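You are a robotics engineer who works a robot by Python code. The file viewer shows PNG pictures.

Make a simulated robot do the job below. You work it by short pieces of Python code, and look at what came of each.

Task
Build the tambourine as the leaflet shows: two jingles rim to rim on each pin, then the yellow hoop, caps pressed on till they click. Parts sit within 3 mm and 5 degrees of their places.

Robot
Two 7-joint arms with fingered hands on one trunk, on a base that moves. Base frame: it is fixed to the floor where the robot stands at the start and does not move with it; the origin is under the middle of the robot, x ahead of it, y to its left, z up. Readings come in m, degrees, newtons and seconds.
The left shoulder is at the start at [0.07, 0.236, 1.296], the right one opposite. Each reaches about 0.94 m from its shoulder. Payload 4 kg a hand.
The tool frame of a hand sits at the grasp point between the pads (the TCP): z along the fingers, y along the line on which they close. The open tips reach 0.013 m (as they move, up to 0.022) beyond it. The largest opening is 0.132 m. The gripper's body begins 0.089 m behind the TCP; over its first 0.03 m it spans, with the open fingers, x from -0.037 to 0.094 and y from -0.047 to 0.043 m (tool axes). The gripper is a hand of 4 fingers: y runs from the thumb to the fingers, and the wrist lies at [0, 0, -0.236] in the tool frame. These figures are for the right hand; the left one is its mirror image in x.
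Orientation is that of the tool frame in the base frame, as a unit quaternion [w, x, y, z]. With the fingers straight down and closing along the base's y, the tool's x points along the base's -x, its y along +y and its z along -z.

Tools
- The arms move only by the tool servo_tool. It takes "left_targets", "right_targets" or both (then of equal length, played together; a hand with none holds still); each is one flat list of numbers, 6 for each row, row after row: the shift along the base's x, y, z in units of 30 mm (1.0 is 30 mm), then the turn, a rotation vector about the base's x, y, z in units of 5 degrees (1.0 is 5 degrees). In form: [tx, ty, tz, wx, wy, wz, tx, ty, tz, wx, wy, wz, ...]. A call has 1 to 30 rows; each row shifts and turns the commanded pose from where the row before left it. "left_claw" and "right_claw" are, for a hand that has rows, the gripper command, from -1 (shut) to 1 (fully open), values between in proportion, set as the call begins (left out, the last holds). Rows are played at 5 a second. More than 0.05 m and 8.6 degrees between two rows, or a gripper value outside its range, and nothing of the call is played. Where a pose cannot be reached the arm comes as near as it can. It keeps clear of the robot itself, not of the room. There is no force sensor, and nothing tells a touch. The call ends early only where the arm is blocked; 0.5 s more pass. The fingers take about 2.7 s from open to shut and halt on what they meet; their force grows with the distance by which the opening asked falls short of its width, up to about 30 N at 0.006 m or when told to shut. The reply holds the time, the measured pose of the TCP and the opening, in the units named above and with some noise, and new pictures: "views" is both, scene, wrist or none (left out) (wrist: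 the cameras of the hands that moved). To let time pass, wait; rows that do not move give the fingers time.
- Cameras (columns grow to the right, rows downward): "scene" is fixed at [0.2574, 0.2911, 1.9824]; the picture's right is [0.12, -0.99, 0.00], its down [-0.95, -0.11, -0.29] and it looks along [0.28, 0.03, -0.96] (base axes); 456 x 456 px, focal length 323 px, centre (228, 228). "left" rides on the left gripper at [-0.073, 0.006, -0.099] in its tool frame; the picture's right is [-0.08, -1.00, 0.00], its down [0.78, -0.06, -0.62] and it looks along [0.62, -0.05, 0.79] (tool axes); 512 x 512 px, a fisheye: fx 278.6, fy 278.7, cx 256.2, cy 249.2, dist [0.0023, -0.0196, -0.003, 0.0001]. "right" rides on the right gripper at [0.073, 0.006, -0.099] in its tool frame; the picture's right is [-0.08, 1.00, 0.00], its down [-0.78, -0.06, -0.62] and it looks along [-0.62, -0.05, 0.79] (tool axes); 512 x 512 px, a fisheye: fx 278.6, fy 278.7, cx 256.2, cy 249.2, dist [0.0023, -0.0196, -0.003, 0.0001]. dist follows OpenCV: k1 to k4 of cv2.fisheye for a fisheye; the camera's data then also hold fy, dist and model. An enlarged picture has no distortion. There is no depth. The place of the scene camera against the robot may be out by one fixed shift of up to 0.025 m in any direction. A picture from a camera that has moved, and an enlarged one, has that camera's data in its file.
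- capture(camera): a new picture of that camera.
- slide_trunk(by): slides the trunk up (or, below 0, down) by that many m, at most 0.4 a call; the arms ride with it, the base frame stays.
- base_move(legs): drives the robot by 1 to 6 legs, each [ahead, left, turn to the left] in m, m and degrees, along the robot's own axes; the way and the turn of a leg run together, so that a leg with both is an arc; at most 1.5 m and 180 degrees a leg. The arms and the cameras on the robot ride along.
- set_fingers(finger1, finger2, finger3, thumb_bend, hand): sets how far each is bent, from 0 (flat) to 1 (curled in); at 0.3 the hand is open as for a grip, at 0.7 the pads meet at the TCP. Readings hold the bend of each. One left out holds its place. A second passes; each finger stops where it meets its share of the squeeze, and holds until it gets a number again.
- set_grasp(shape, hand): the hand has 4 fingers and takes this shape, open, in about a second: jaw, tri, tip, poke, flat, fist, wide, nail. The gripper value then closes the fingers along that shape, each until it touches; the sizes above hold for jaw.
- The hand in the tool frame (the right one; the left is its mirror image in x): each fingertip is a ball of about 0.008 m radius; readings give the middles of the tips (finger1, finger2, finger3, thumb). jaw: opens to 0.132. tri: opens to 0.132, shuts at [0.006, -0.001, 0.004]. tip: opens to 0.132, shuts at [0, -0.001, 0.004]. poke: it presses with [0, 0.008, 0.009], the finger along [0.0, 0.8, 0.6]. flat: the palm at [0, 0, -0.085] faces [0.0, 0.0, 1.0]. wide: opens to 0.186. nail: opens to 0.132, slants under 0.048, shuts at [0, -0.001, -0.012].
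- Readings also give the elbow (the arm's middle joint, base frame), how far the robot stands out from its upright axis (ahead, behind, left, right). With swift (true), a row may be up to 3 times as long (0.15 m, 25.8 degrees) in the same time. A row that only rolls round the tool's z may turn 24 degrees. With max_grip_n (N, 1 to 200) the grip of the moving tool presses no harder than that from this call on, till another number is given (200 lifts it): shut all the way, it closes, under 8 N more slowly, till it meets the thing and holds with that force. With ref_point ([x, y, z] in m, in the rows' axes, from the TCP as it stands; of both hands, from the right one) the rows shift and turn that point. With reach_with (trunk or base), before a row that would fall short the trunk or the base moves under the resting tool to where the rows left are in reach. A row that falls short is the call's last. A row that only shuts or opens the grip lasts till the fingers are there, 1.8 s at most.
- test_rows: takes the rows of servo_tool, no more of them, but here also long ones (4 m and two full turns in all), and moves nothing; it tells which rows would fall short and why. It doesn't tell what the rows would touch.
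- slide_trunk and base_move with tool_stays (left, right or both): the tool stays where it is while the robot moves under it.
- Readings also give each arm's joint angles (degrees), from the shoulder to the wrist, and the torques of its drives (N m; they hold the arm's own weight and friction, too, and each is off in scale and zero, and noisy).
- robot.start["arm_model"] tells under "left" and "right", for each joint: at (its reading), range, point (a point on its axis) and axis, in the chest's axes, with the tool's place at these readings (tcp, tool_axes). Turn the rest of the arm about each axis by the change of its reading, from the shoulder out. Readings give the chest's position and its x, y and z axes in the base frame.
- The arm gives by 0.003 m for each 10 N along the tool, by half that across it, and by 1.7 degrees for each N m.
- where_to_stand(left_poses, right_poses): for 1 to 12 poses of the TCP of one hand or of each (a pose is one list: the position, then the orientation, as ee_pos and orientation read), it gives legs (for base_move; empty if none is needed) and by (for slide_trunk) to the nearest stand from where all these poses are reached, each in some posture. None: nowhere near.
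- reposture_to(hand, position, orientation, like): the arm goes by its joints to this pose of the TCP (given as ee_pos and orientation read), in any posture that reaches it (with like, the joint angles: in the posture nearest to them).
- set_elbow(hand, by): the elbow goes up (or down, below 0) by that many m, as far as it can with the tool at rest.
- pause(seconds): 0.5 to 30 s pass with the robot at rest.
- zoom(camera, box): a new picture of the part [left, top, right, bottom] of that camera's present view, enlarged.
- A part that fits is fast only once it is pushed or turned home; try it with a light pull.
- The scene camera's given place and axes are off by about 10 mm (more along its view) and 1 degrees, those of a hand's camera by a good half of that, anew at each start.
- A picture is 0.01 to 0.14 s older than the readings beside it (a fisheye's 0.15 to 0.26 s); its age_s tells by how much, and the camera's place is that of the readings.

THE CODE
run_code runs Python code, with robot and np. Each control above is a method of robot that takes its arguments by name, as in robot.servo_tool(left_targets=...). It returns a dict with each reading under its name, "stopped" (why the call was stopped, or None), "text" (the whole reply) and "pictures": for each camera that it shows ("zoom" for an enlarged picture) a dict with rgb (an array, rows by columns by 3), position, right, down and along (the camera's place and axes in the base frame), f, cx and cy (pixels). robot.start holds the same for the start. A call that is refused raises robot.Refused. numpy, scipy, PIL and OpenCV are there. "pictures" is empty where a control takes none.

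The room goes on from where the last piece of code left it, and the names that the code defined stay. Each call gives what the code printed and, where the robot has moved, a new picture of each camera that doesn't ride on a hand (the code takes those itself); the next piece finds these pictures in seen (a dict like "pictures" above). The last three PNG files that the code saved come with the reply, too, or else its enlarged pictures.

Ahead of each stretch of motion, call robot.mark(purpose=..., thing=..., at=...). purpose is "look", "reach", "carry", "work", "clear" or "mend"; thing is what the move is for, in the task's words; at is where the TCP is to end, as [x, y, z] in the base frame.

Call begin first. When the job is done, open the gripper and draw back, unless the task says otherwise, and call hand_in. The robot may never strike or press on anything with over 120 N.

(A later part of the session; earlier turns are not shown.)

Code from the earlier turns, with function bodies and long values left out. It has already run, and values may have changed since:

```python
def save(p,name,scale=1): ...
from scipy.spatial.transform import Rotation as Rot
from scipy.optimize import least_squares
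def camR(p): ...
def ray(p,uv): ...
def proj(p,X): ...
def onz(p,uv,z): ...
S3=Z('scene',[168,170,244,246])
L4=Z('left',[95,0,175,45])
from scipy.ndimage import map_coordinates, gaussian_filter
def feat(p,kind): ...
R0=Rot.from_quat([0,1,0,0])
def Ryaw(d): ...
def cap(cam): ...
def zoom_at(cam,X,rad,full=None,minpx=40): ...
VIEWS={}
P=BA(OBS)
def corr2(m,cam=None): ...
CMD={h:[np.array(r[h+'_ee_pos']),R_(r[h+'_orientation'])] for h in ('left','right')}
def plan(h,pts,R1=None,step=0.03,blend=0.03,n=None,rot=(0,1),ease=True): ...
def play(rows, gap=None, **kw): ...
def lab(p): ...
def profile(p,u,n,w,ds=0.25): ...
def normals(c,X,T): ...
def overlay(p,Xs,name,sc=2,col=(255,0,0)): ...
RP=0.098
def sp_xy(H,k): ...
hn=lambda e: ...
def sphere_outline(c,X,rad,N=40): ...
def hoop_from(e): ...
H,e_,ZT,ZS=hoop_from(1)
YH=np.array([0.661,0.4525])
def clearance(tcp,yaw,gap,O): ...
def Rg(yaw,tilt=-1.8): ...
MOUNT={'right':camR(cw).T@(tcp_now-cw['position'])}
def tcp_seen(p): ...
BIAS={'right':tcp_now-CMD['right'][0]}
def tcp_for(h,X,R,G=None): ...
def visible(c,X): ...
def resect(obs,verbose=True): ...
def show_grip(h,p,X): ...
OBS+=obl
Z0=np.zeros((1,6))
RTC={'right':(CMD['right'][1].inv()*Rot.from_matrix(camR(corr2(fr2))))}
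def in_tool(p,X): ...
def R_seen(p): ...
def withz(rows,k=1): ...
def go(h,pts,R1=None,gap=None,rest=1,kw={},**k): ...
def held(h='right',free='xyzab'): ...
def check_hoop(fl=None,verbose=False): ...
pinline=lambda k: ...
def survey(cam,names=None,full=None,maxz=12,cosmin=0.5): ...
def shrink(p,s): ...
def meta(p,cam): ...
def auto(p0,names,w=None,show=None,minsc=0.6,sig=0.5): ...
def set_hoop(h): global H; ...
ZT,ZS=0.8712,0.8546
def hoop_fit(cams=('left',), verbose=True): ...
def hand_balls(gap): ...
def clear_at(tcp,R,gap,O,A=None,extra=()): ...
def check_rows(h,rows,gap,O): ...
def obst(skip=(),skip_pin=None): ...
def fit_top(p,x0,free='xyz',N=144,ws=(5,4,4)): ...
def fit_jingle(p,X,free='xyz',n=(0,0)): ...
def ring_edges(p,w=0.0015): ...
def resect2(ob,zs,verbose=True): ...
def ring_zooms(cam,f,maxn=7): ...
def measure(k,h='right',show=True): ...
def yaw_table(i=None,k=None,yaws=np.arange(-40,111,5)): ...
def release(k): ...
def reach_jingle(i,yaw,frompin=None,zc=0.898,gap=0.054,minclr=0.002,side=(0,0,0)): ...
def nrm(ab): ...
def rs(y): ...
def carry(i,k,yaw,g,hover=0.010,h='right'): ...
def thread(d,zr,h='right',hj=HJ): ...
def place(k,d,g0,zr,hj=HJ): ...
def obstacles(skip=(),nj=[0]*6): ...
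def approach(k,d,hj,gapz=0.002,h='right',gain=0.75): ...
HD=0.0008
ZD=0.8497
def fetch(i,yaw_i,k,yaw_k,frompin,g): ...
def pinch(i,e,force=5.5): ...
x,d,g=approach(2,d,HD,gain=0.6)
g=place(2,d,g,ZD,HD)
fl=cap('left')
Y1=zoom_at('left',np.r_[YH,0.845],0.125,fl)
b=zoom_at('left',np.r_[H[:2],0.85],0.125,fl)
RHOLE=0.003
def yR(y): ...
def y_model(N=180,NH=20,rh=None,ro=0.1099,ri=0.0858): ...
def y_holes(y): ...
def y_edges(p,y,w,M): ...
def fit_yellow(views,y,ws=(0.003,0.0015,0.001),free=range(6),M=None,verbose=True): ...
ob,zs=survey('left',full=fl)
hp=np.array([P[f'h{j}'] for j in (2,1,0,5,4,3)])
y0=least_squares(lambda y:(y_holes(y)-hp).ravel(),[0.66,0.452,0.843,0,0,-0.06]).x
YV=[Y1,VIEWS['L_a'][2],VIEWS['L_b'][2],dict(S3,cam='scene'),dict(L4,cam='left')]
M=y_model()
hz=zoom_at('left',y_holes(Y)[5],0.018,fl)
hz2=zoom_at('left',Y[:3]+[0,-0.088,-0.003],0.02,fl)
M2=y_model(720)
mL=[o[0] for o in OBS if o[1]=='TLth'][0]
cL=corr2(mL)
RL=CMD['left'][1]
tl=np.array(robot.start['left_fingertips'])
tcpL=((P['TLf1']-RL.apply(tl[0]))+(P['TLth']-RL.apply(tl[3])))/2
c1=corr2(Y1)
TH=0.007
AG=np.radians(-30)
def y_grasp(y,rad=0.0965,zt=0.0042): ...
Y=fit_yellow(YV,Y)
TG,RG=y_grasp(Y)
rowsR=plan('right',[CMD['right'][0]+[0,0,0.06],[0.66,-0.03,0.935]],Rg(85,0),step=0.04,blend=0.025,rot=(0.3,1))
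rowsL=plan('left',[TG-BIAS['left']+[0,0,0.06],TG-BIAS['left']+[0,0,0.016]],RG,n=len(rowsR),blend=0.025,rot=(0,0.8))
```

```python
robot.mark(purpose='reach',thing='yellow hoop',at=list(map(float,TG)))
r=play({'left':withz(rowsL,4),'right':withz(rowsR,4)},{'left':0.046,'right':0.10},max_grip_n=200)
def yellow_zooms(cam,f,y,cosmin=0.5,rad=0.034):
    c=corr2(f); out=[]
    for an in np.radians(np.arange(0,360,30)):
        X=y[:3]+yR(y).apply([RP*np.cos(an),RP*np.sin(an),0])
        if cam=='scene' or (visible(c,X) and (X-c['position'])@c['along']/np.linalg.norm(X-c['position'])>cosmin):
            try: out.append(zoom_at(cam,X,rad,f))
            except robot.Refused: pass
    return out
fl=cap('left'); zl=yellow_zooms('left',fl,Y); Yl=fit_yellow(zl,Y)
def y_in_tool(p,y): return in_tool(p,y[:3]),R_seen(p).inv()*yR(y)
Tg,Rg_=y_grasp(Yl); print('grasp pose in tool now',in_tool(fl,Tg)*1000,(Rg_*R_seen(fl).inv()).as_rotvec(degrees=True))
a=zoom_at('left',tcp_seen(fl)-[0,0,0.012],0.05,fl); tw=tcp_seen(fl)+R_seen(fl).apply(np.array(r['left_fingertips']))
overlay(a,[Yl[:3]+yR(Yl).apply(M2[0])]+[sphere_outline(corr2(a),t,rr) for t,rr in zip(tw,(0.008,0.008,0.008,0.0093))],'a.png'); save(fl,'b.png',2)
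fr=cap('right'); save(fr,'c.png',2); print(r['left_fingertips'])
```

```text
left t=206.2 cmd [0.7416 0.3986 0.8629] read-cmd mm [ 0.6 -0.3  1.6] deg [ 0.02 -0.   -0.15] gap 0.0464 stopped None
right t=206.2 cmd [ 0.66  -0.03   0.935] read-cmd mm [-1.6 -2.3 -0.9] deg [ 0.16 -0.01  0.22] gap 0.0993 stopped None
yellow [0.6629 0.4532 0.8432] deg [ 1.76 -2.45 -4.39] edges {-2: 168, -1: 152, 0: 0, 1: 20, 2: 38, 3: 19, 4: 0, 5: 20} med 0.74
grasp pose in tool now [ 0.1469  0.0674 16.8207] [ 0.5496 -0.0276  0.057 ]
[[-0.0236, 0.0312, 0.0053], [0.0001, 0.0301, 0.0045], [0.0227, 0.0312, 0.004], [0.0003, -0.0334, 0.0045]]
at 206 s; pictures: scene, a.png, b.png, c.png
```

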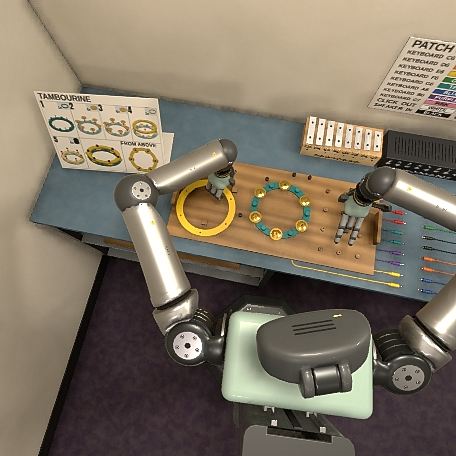

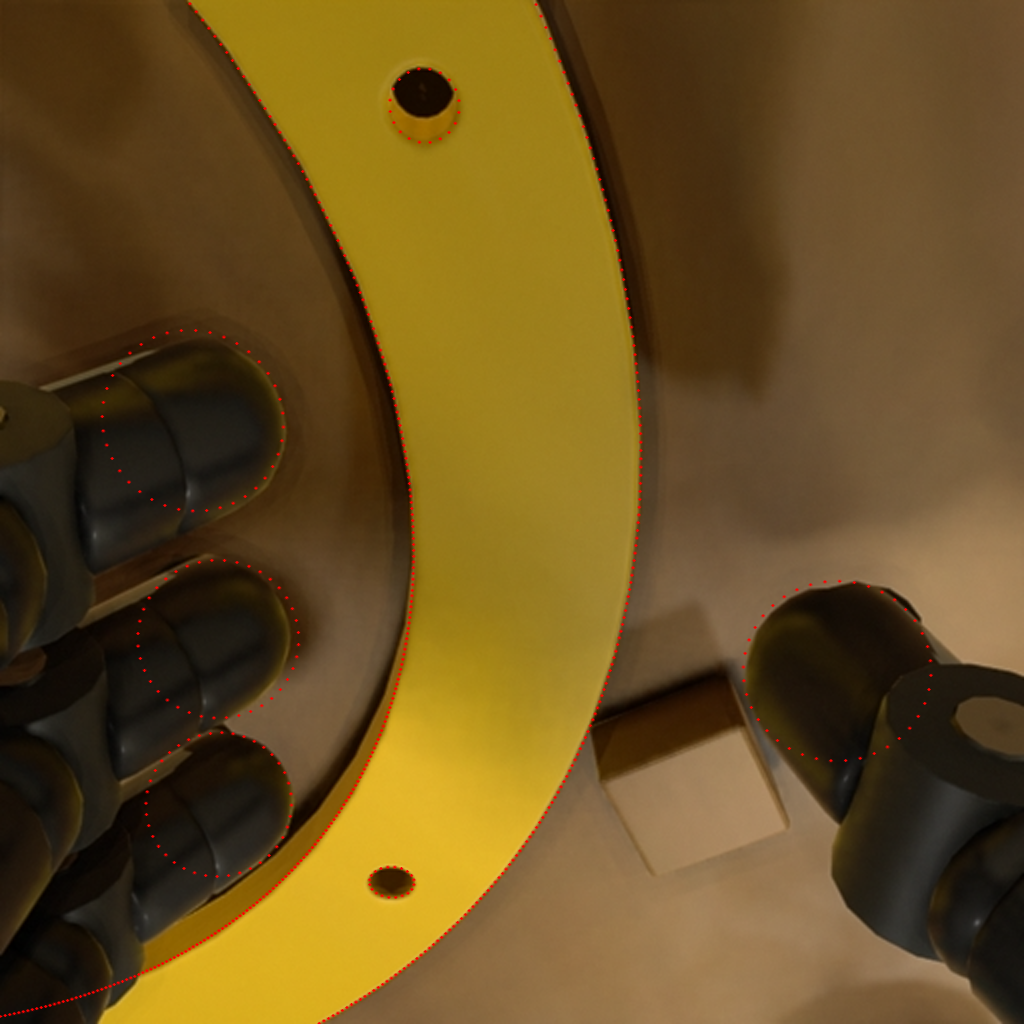

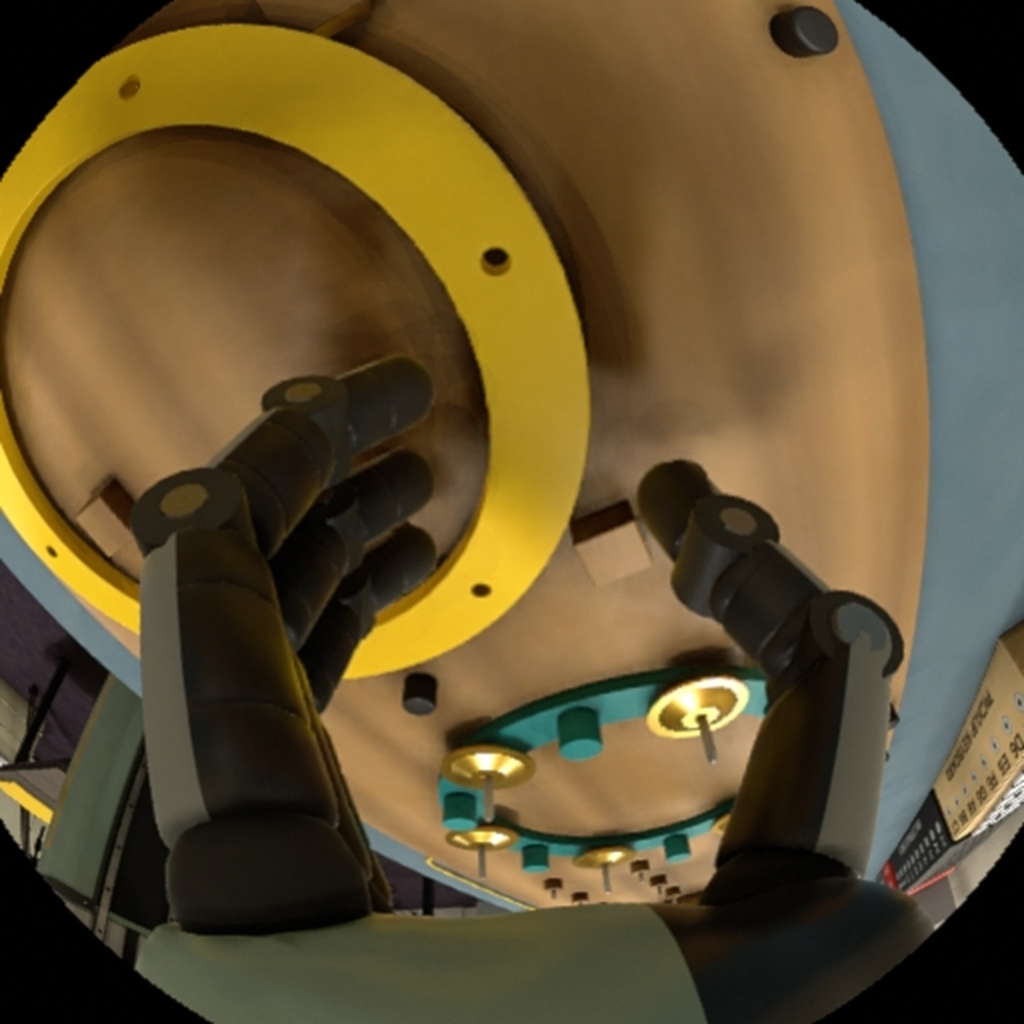

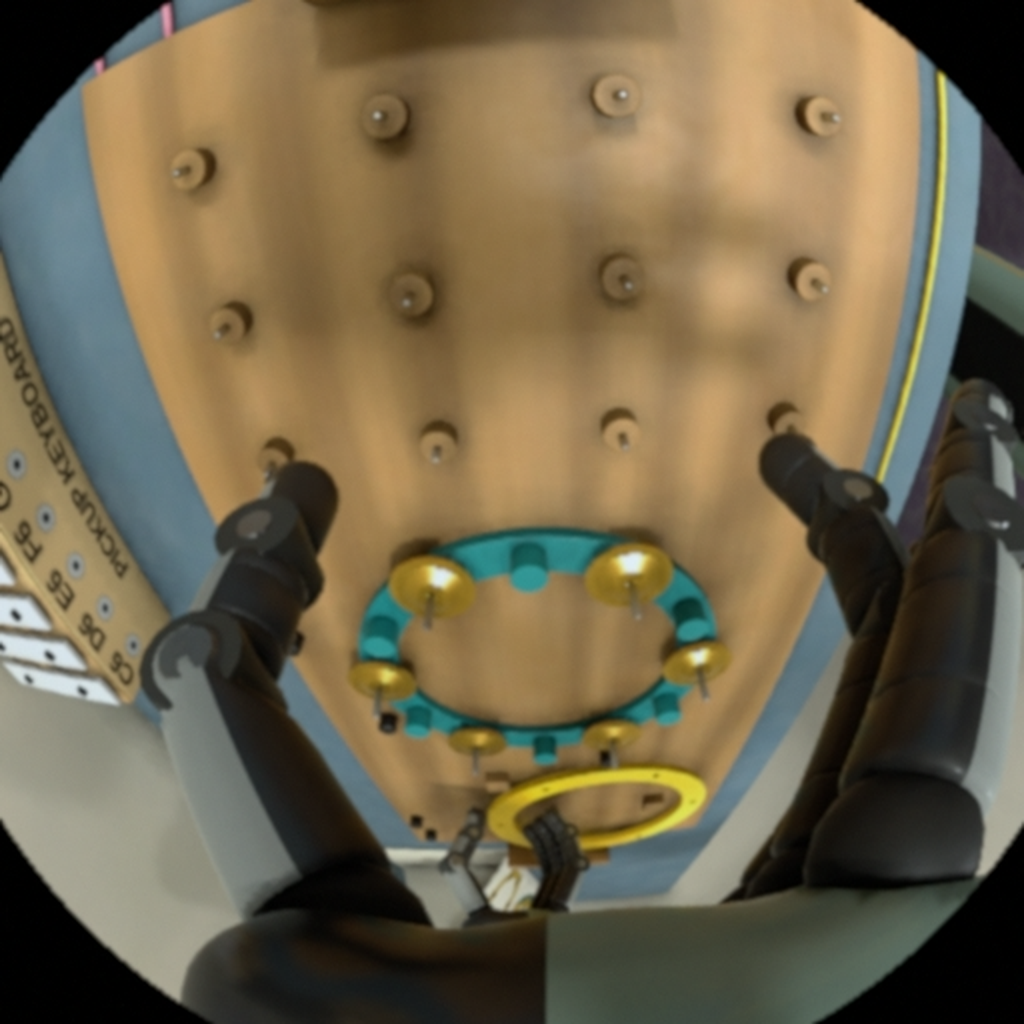

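```python
ob,zs=survey('right',full=fr); resect2(ob,zs+ring_zooms('right',fr))
dlt=R_seen(fl).apply(in_tool(fl,Tg))
r=go('left',[CMD['left'][0]+dlt*[0.6,0.6,1]+[0,0,0.0003]],n=3,rest=1)
r=play({'left':Z0},{'left':0.0},max_grip_n=20); print(r['left_fingertips'],r['left_bend'])
def left_hold(y,ws=(0.004,0.002,0.001)):
    f=cap('left'); z=yellow_zooms('left',f,y); y=fit_yellow(z,y,ws=ws); c_,R=y_in_tool(f,y)
    X=in_tool(f,y[:3]+yR(y).apply([RP*np.cos(AG),RP*np.sin(AG),-TH/2]))
    print('  gripped stretch in tool',np.round(X*1000,1),'hoop vs tool deg',np.round((R*Ryaw(60)).as_rotvec(degrees=True),2))
    return f,z,y,(c_,R)
fl,zl,Yl,YT=left_hold(Yl)
a=zoom_at('left',tcp_seen(fl),0.05,fl); overlay(a,[Yl[:3]+yR(Yl).apply(M2[0])],'a.png')
```

```text
view [ 3.9  2.   0.  -1.  -0.2  1.2] {'p0_1': 0.3, 's5_1': 0.9, 'p5_1': 0.2, 'p4_1': 1.8, 'p1_1': 1.8, 's1_1': 1.1, 'p2_1': 0.4, 'p3_1': 0.7} edges 157 0.7
left t=207.4 cmd [0.7419 0.3988 0.8464] read-cmd mm [-0.4  0.5 -0.5] deg [ 0.02 -0.   -0.15] gap 0.0464 stopped None
left t=208.9 cmd [0.7419 0.3988 0.8464] read-cmd mm [-0.5  0.6 -0.6] deg [ 0.02 -0.   -0.15] gap 0.0236 stopped None
[[-0.0232, 0.0209, 0.0051], [0.0, 0.0162, 0.0059], [0.0226, 0.0196, 0.0064], [0.0002, -0.0234, 0.0044]] [0.62, 0.65, 0.62, 0.62]
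yellow [0.6628 0.4527 0.8439] deg [ 1.98 -2.36 -4.3 ] edges {-2: 222, -1: 171, 0: 0, 1: 20, 2: 21, 3: 20, 4: 20, 5: 20} med 0.55
  gripped stretch in tool [ 0.2 -2.2  5. ] hoop vs tool deg [-0.47 -0.51 -0.08]
at 209 s; pictures: scene, a.png
```

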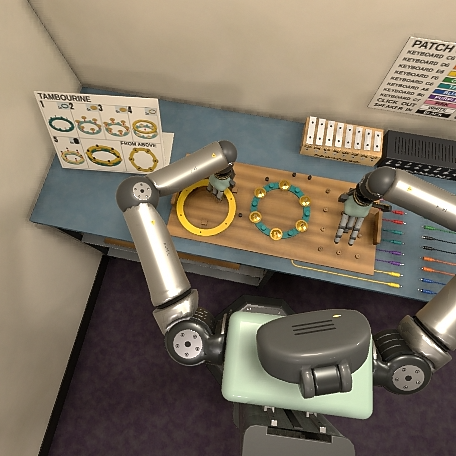

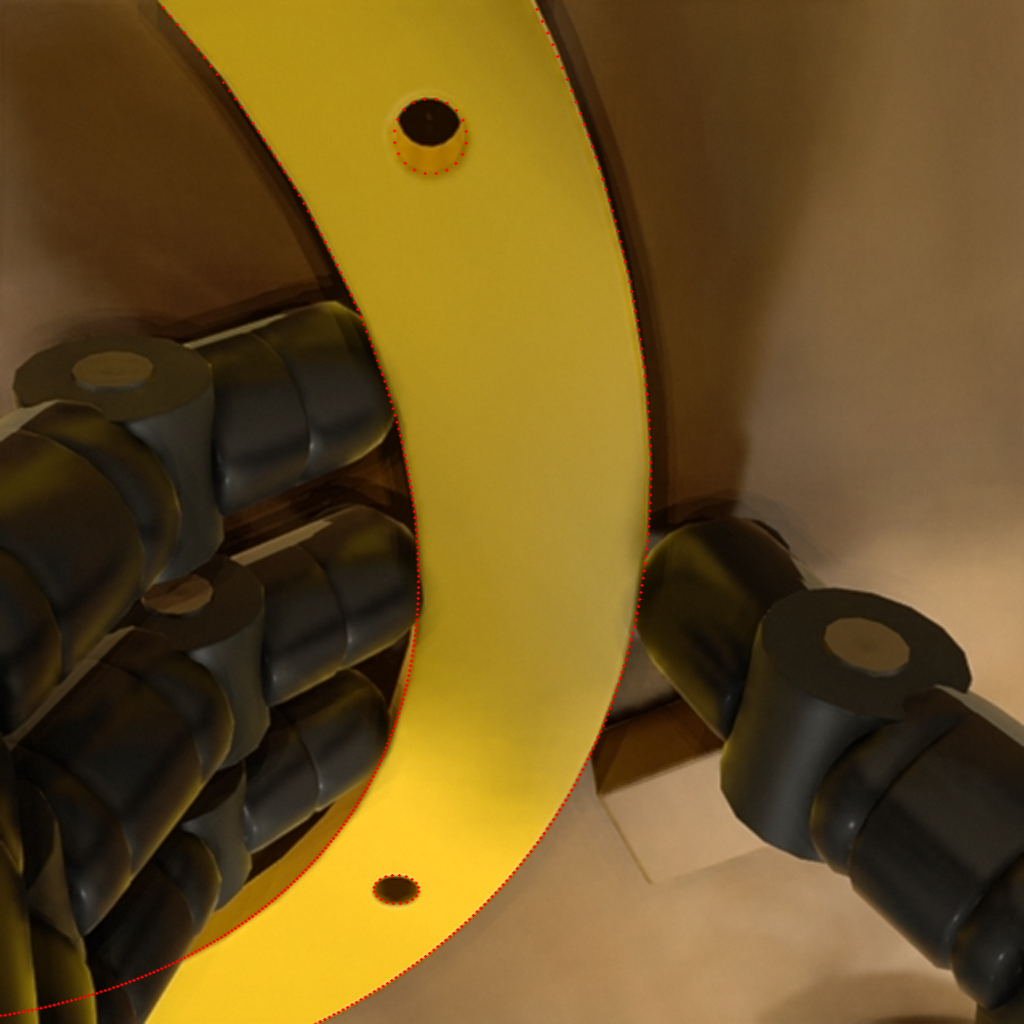

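```python
def y_pred(h,YT,p=None):
    pos=CMD[h][0]+BIAS[h] if p is None else tcp_seen(p); R=CMD[h][1] if p is None else R_seen(p)
    c_=pos+R.apply(YT[0]); Ry=R*YT[1]; n=Ry.apply([0,0,1]); ax=np.cross([0,0,1],n); s=np.linalg.norm(ax); rv=ax/max(s,1e-9)*np.arcsin(s)
    return np.r_[c_,rv[:2],(Rot.from_rotvec(rv).inv()*Ry).as_rotvec()[2]]
robot.mark(purpose='carry',thing='yellow hoop',at=[*map(float,sp_xy(H,1)),0.863])
Rlev=Rot.from_rotvec([-Yl[3],-Yl[4],0])*CMD['left'][1]
r=go('left',[CMD['left'][0]+[0,-0.002,0.022]],Rlev,n=6,rest=3,rot=(0.15,1))
print(r['left_fingertips'])
fl=cap('left'); yp=y_pred('left',YT,fl); print(yp); overlay(fl,[yp[:3]+yR(yp).apply(M[0])],'a.png')
fr=cap('right'); b=zoom_at('right',yp[:3],0.13,fr); overlay(b,[yp[:3]+yR(yp).apply(M[0])],'b.png')
```

```text
left t=210.9 cmd [0.7419 0.3968 0.8684] read-cmd mm [-0.3  1.2  0. ] deg [ 0.05 -0.15 -0.16] gap 0.0221 stopped None
[[-0.0229, 0.0204, 0.0046], [0.0008, 0.0156, 0.0052], [0.0226, 0.0196, 0.0064], [-0.0004, -0.0208, 0.0032]]
[ 0.6604  0.4513  0.8665  0.0016 -0.0041 -0.0754]
at 211 s; pictures: scene, a.png, b.png
```

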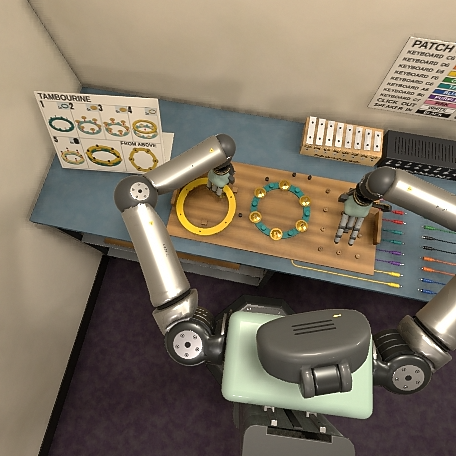

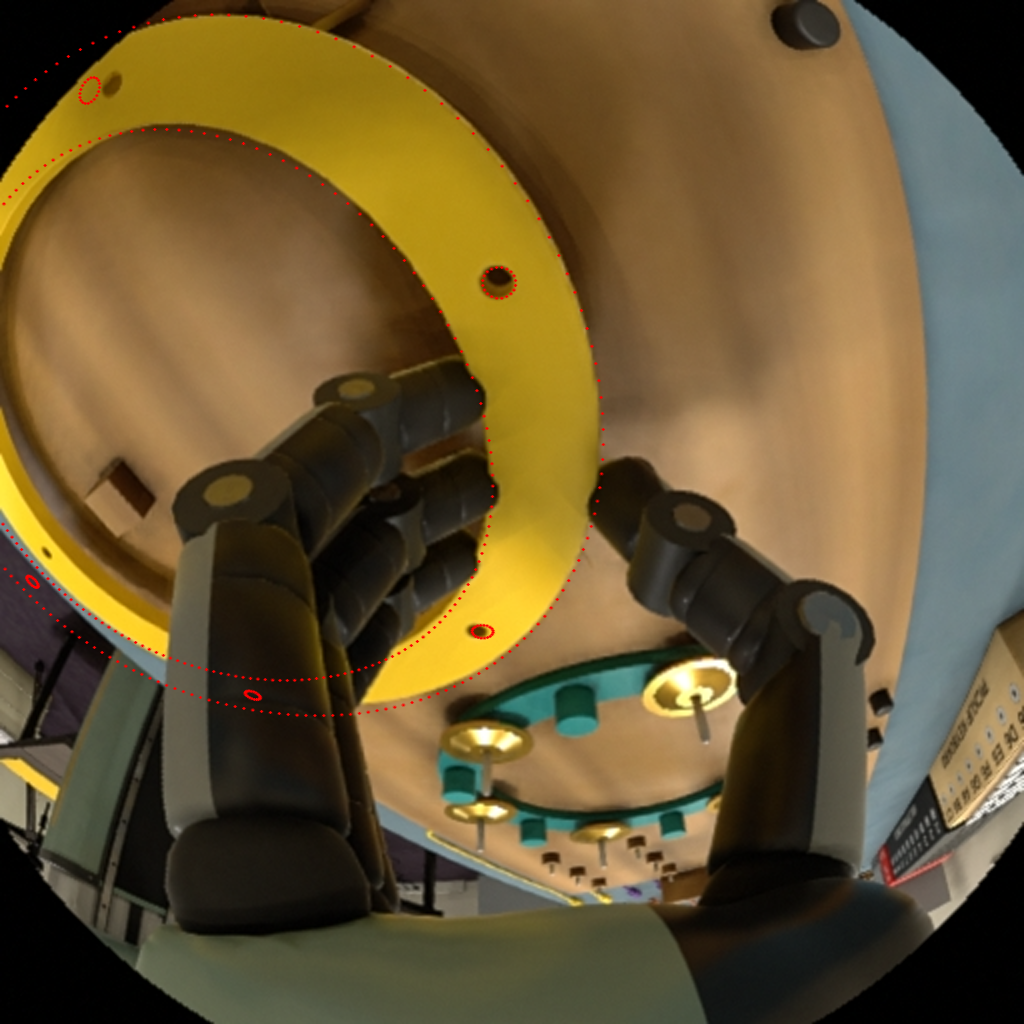

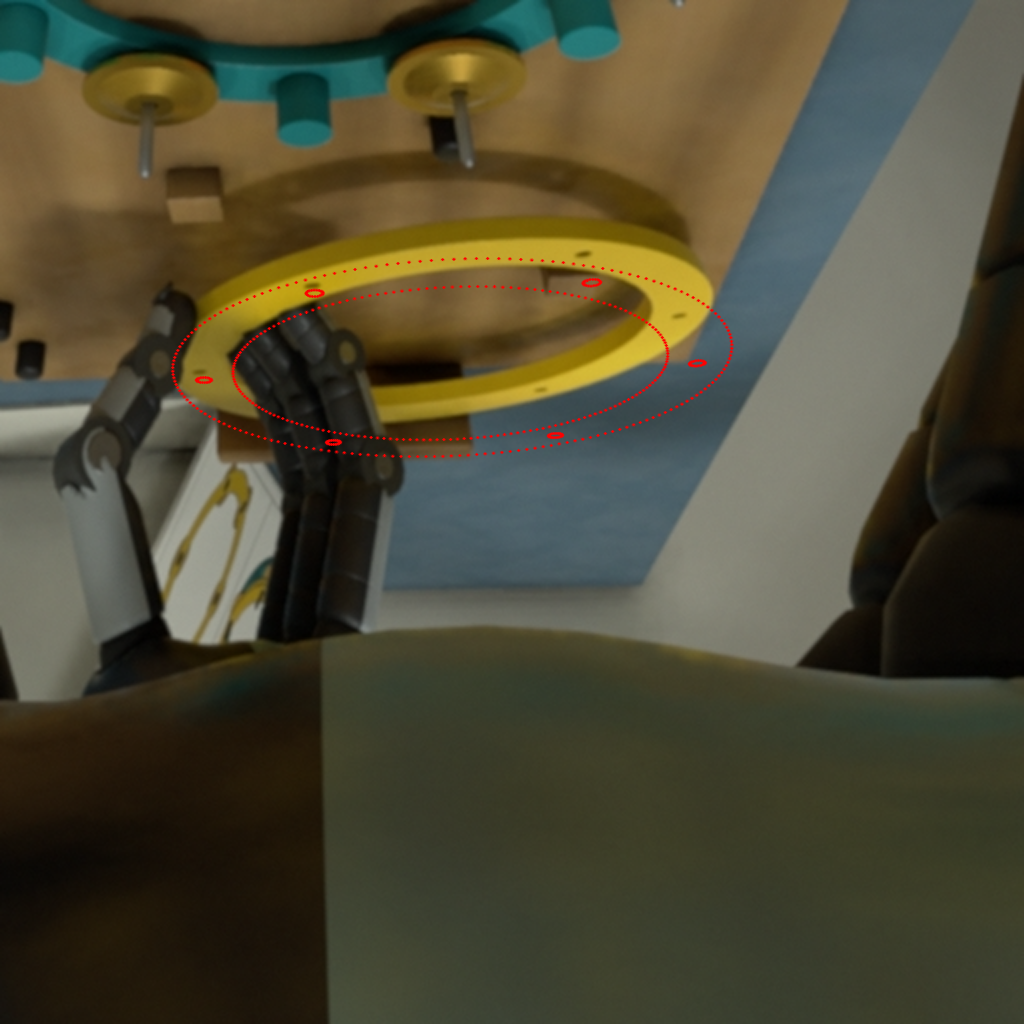

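```python
def sagged(y,deg):
    Xg=y[:3]+yR(y).apply([RP*np.cos(AG),RP*np.sin(AG),-TH/2]); ax=yR(y).apply([np.sin(AG),-np.cos(AG),0]); Rs=Rot.from_rotvec(ax*np.radians(deg))
    Ry=Rs*yR(y); n=Ry.apply([0,0,1]); a_=np.cross([0,0,1],n); s=np.linalg.norm(a_); rv=a_/max(s,1e-9)*np.arcsin(s)
    return np.r_[Xg+Rs.apply(y[:3]-Xg)-[0,0,0.001],rv[:2],(Rot.from_rotvec(rv).inv()*Ry).as_rotvec()[2]]
y1=sagged(yp,7); print(y1)
fl,zl,Yl,YT=left_hold(y1,ws=(0.006,0.004,0.002,0.001))
an=np.radians(np.arange(0,360,5)); low=Yl[:3]+yR(Yl).apply(np.c_[0.11*np.cos(an),0.11*np.sin(an),-TH+0*an]); print('lowest',low[low[:,2].argmin()])
Yr=fit_yellow([b],Yl,ws=(0.002,0.001))
overlay(fl,[Yl[:3]+yR(Yl).apply(M[0])],'a.png'); a=zoom_at('left',tcp_seen(fl),0.05,fl); overlay(a,[Yl[:3]+yR(Yl).apply(M2[0])],'c.png')
b2=zoom_at('right',low[low[:,2].argmin()],0.05,fr); save(b2,'b.png',2)
```

```text
[ 0.6607  0.4511  0.8536 -0.0673 -0.1049 -0.0756]
yellow [0.6605 0.4516 0.8555] deg [-4.32 -5.77 -4.91] edges {-2: 201, -1: 92, 0: 0, 1: 25, 2: 26, 3: 5, 4: 5, 5: 9} med 1.29
  gripped stretch in tool [ 0.9 -1.8  3.9] hoop vs tool deg [ 6.59 -0.03  0.53]
lowest [0.5717 0.5135 0.8348]
yellow [0.6619 0.4516 0.8567] deg [-2.84 -4.15 -5.03] edges {-2: 145, -1: 145, 0: 20, 1: 13, 2: 12, 3: 0, 4: 11, 5: 20} med 0.64
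at 211 s; pictures: a.png, c.png, b.png
```

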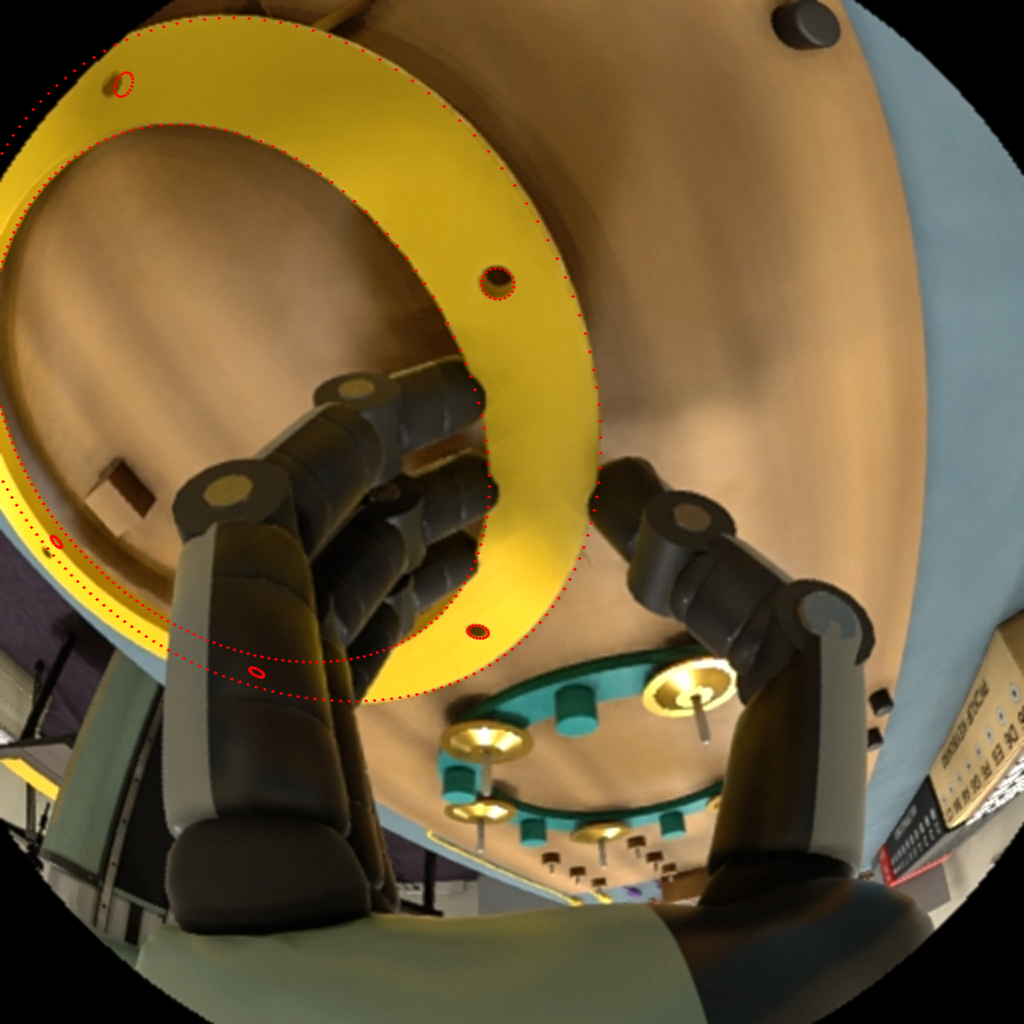

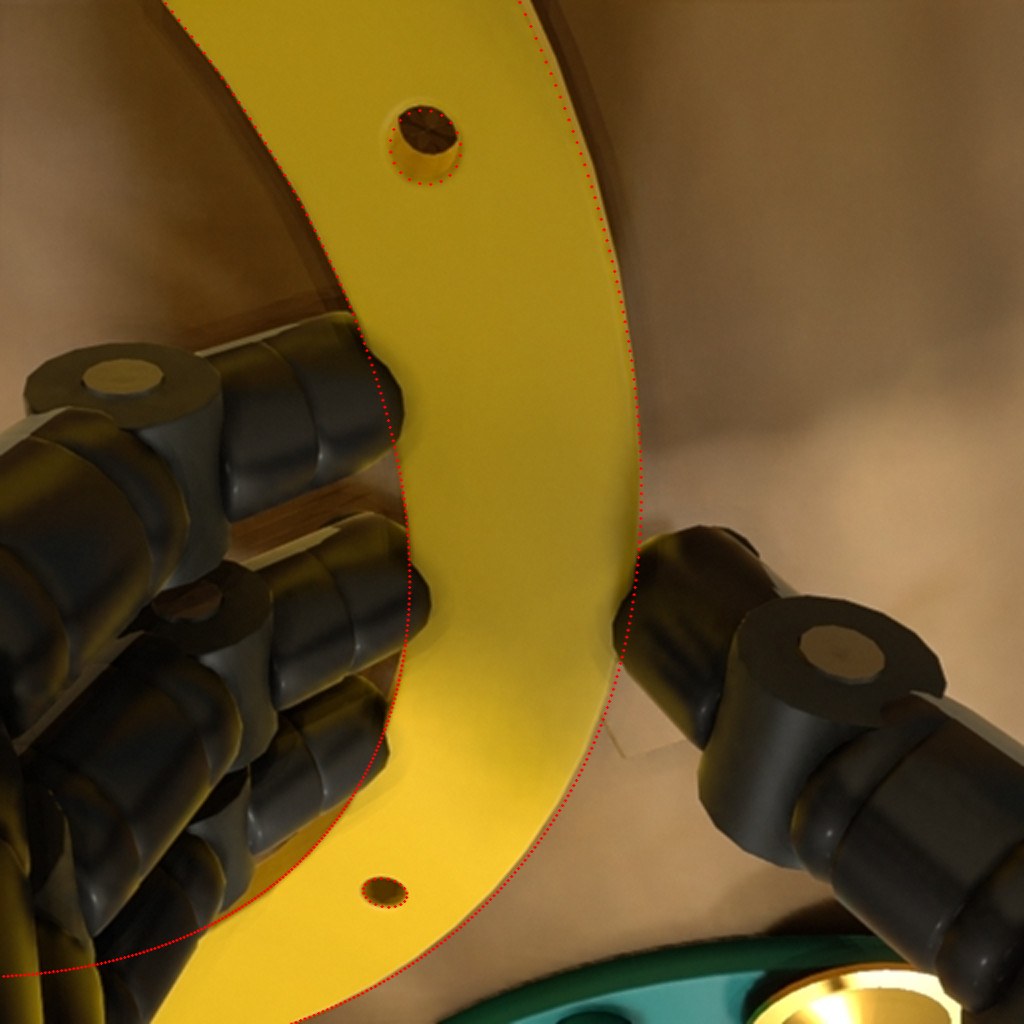

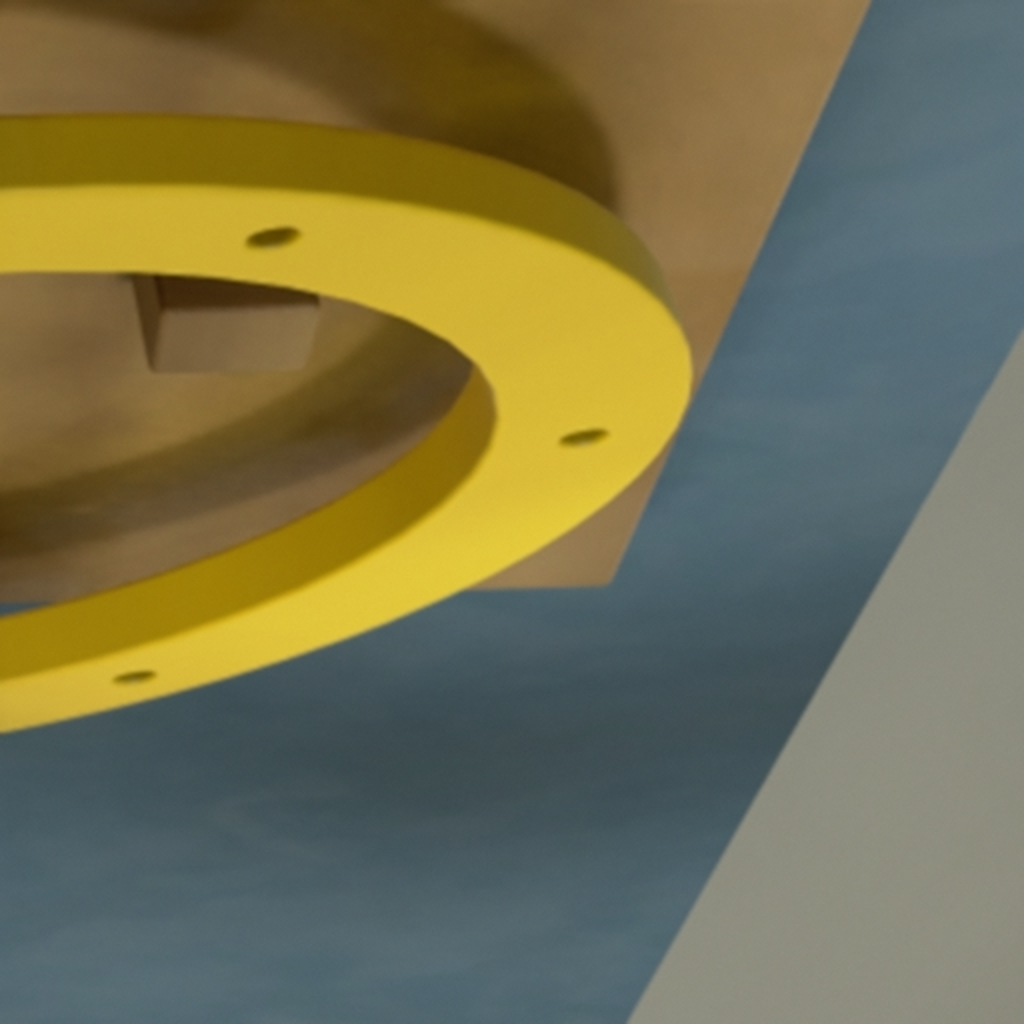

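```python
fl,zl,Yl,YT=left_hold(Yr,ws=(0.003,0.002,0.001,0.001))
zr=yellow_zooms('right',fr,Yr,rad=0.05); Yr=fit_yellow(zr,Yr,ws=(0.002,0.001))
low=Yl[:3]+yR(Yl).apply(np.c_[0.11*np.cos(an),0.11*np.sin(an),-TH+0*an]); print('lowest',low[low[:,2].argmin()])
Rlev=Rot.from_rotvec([-Yl[3],-Yl[4],0])*CMD['left'][1]
r=go('left',[CMD['left'][0]+[0,-0.003,0.025],CMD['left'][0]+[0.002,-0.03,0.04]],Rlev,n=8,rest=4)
print(r['left_fingertips'])
fl=cap('left'); yp=y_pred('left',YT,fl); fl,zl,Yl,YT=left_hold(yp,ws=(0.003,0.002,0.001,0.001)); overlay(fl,[Yl[:3]+yR(Yl).apply(M[0])],'a.png')
```

```text
yellow [0.6605 0.4523 0.8592] deg [-2.8  -3.96 -4.97] edges {-2: 214, -1: 197, 0: 0, 1: 26, 2: 29, 3: 19, 4: 20, 5: 20} med 0.62
  gripped stretch in tool [ 0.4 -1.7  4.2] hoop vs tool deg [ 4.23 -0.26  0.58]
yellow [0.6621 0.4497 0.8571] deg [-2.91 -4.18 -4.95] edges {-2: 805, -1: 654, 0: 113, 1: 140, 2: 100, 3: 0, 4: 140, 5: 100} med 0.89
lowest [0.5712 0.5148 0.8429]
left t=213.4 cmd [0.7439 0.3668 0.9084] read-cmd mm [-0.1 -0.2 -1.2] deg [ 0.08  0.11 -0.12] gap 0.0225 stopped None
[[-0.0229, 0.0204, 0.0046], [0.0008, 0.0156, 0.0052], [0.0226, 0.0196, 0.0064], [-0.0004, -0.0208, 0.0032]]
yellow [0.6645 0.4226 0.9074] deg [ 0.07  0.16 -5.45] edges {-2: 214, -1: 196, 0: 0, 1: 31, 2: 26, 3: 20, 4: 20, 5: 20} med 0.59
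  gripped stretch in tool [ 0.5 -1.6  4.2] hoop vs tool deg [ 4.18 -0.43  1.05]
at 213 s; pictures: scene, a.png
```

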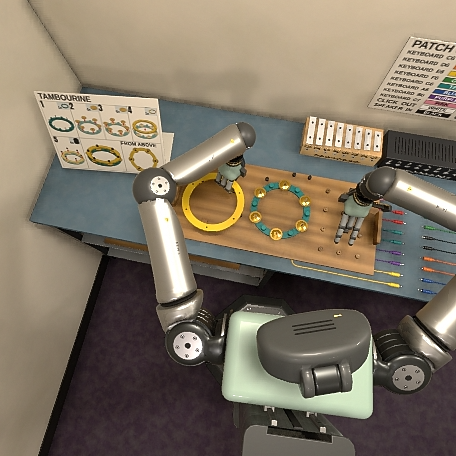

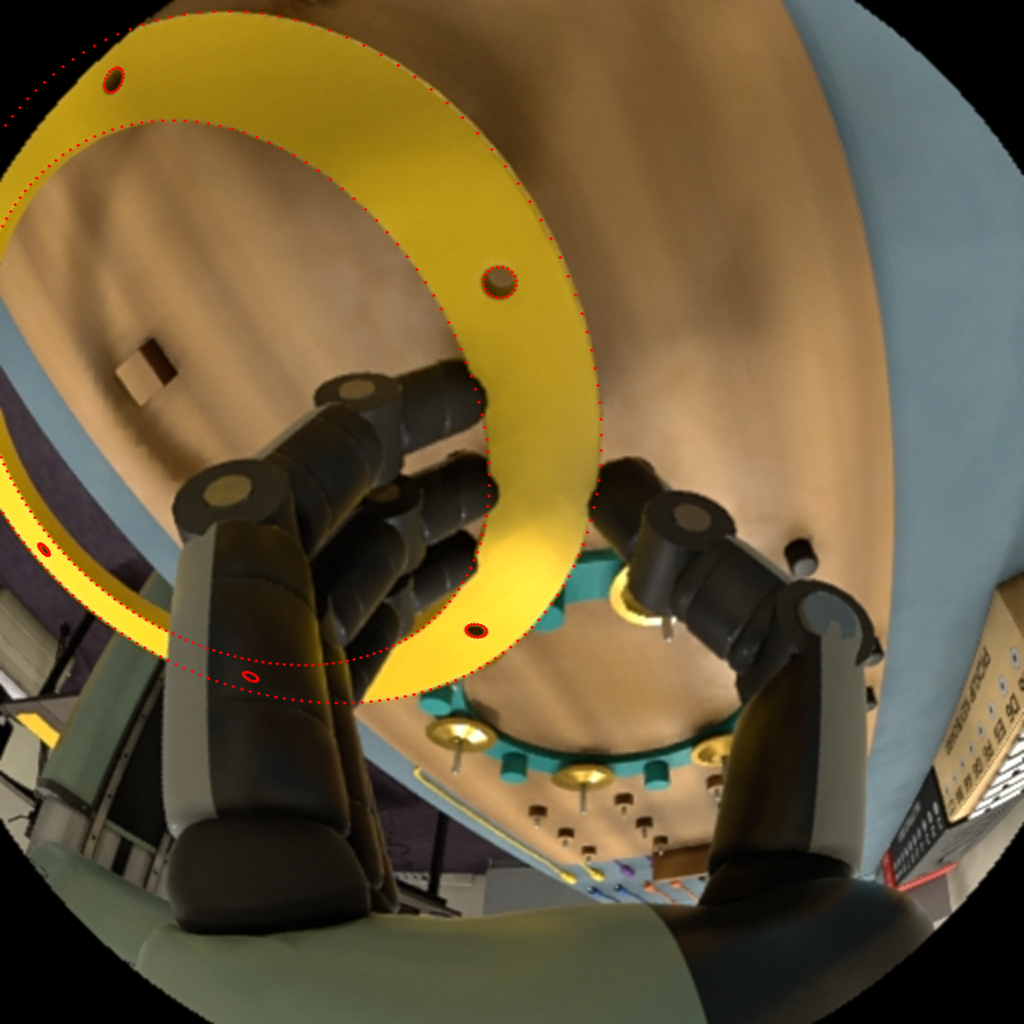

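```python
def y_target(YT,z,h='left'):
    Ry=Rot.from_euler('z',H[2]); R=Ry*YT[1].inv(); return np.r_[H[:2],z]-R.apply(YT[0])-BIAS[h],R
T,R=y_target(YT,ZT+TH+0.012); print(T,H,(R*R0.inv()).as_rotvec(degrees=True))
rows=plan('left',[T+[0,0,0.022],T],R,step=0.03,blend=0.012,rot=(0,0.8))
print(robot.test_rows(left_targets=[float(v) for v in rows.ravel()])['text'])
r=play({'left':withz(rows,4)})
fl=cap('left'); fr=cap('right'); save(fl,'a.png',2); b=zoom_at('right',np.r_[H[:2],0.87],0.125,fr); save(b,'b.png',2)
S=zoom_at('scene',np.r_[H[:2],0.87],0.125); save(S,'c.png',2)
```

```text
[0.7643 0.122  0.8913] [ 0.6847  0.1766 -0.089 ] [ 3.6548  2.3992 55.9266]
every row is in reach
left fingertips at the last pose, as now bent (base frame): [[0.76, 0.153, 0.887], [0.751, 0.132, 0.887], [0.734, 0.115, 0.887], [0.78, 0.112, 0.887]]
left t=217.8 cmd [0.7643 0.122  0.8913] read-cmd mm [ 0.8 -0.   0.1] deg [ 0.2  -0.04  0.04] gap 0.0216 stopped None
at 218 s; pictures: scene, a.png, b.png, c.png
```

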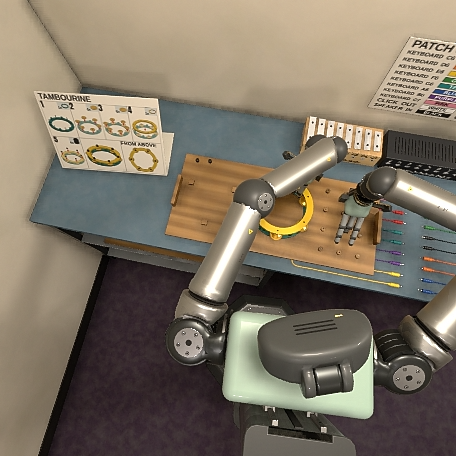

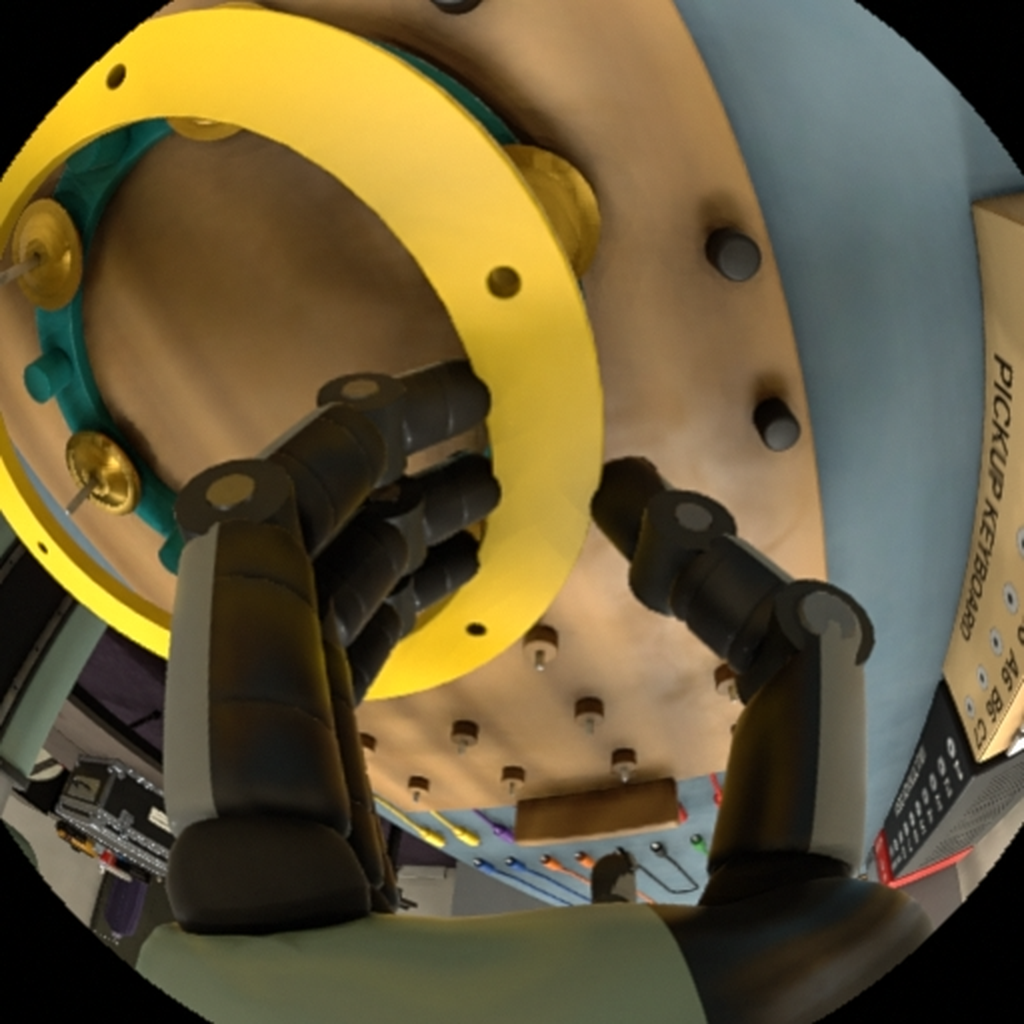

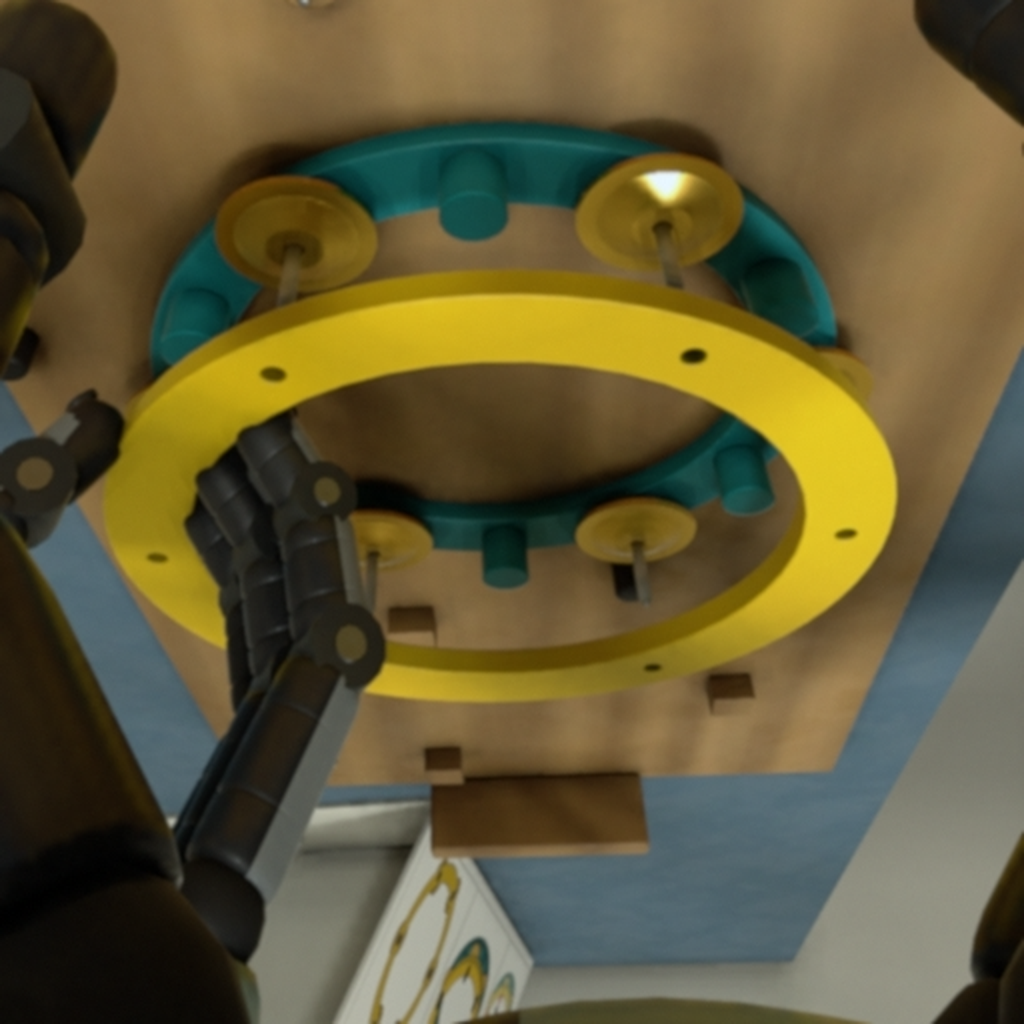

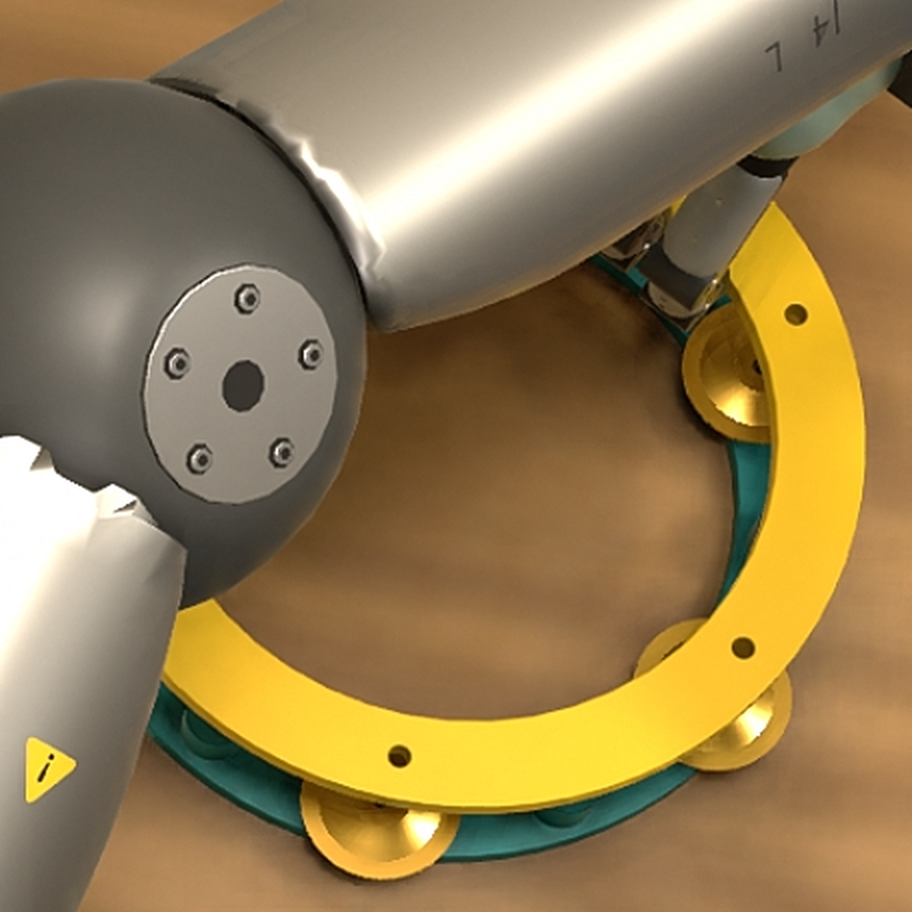

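```python
import inspect
print(CMD, H, YT)
save(fl,'fl.png',1.5); save(fr,'fr.png',1.5)
```

```text
{'left': [array([0.7643, 0.122 , 0.8913]), Rotation.from_matrix(array([[-0.5597, -0.8262, -0.0642],
                            [-0.8287,  0.5586,  0.0352],
                            [ 0.0068,  0.0729, -0.9973]]))], 'right': [array([ 0.66 , -0.03 ,  0.935]), Rotation.from_matrix(array([[-0.0872, -0.9962,  0.    ],
                            [-0.9962,  0.0872, -0.    ],
                            [ 0.    , -0.    , -1.    ]]))]} [ 0.6847  0.1766 -0.089 ] (array([-0.0013,  0.0964,  0.0078]), Rotation.from_matrix(array([[-0.4838, -0.8751,  0.0068],
                            [-0.8726,  0.483 ,  0.0729],
                            [-0.0671,  0.0294, -0.9973]])))
at 218 s; pictures: fl.png, fr.png
```

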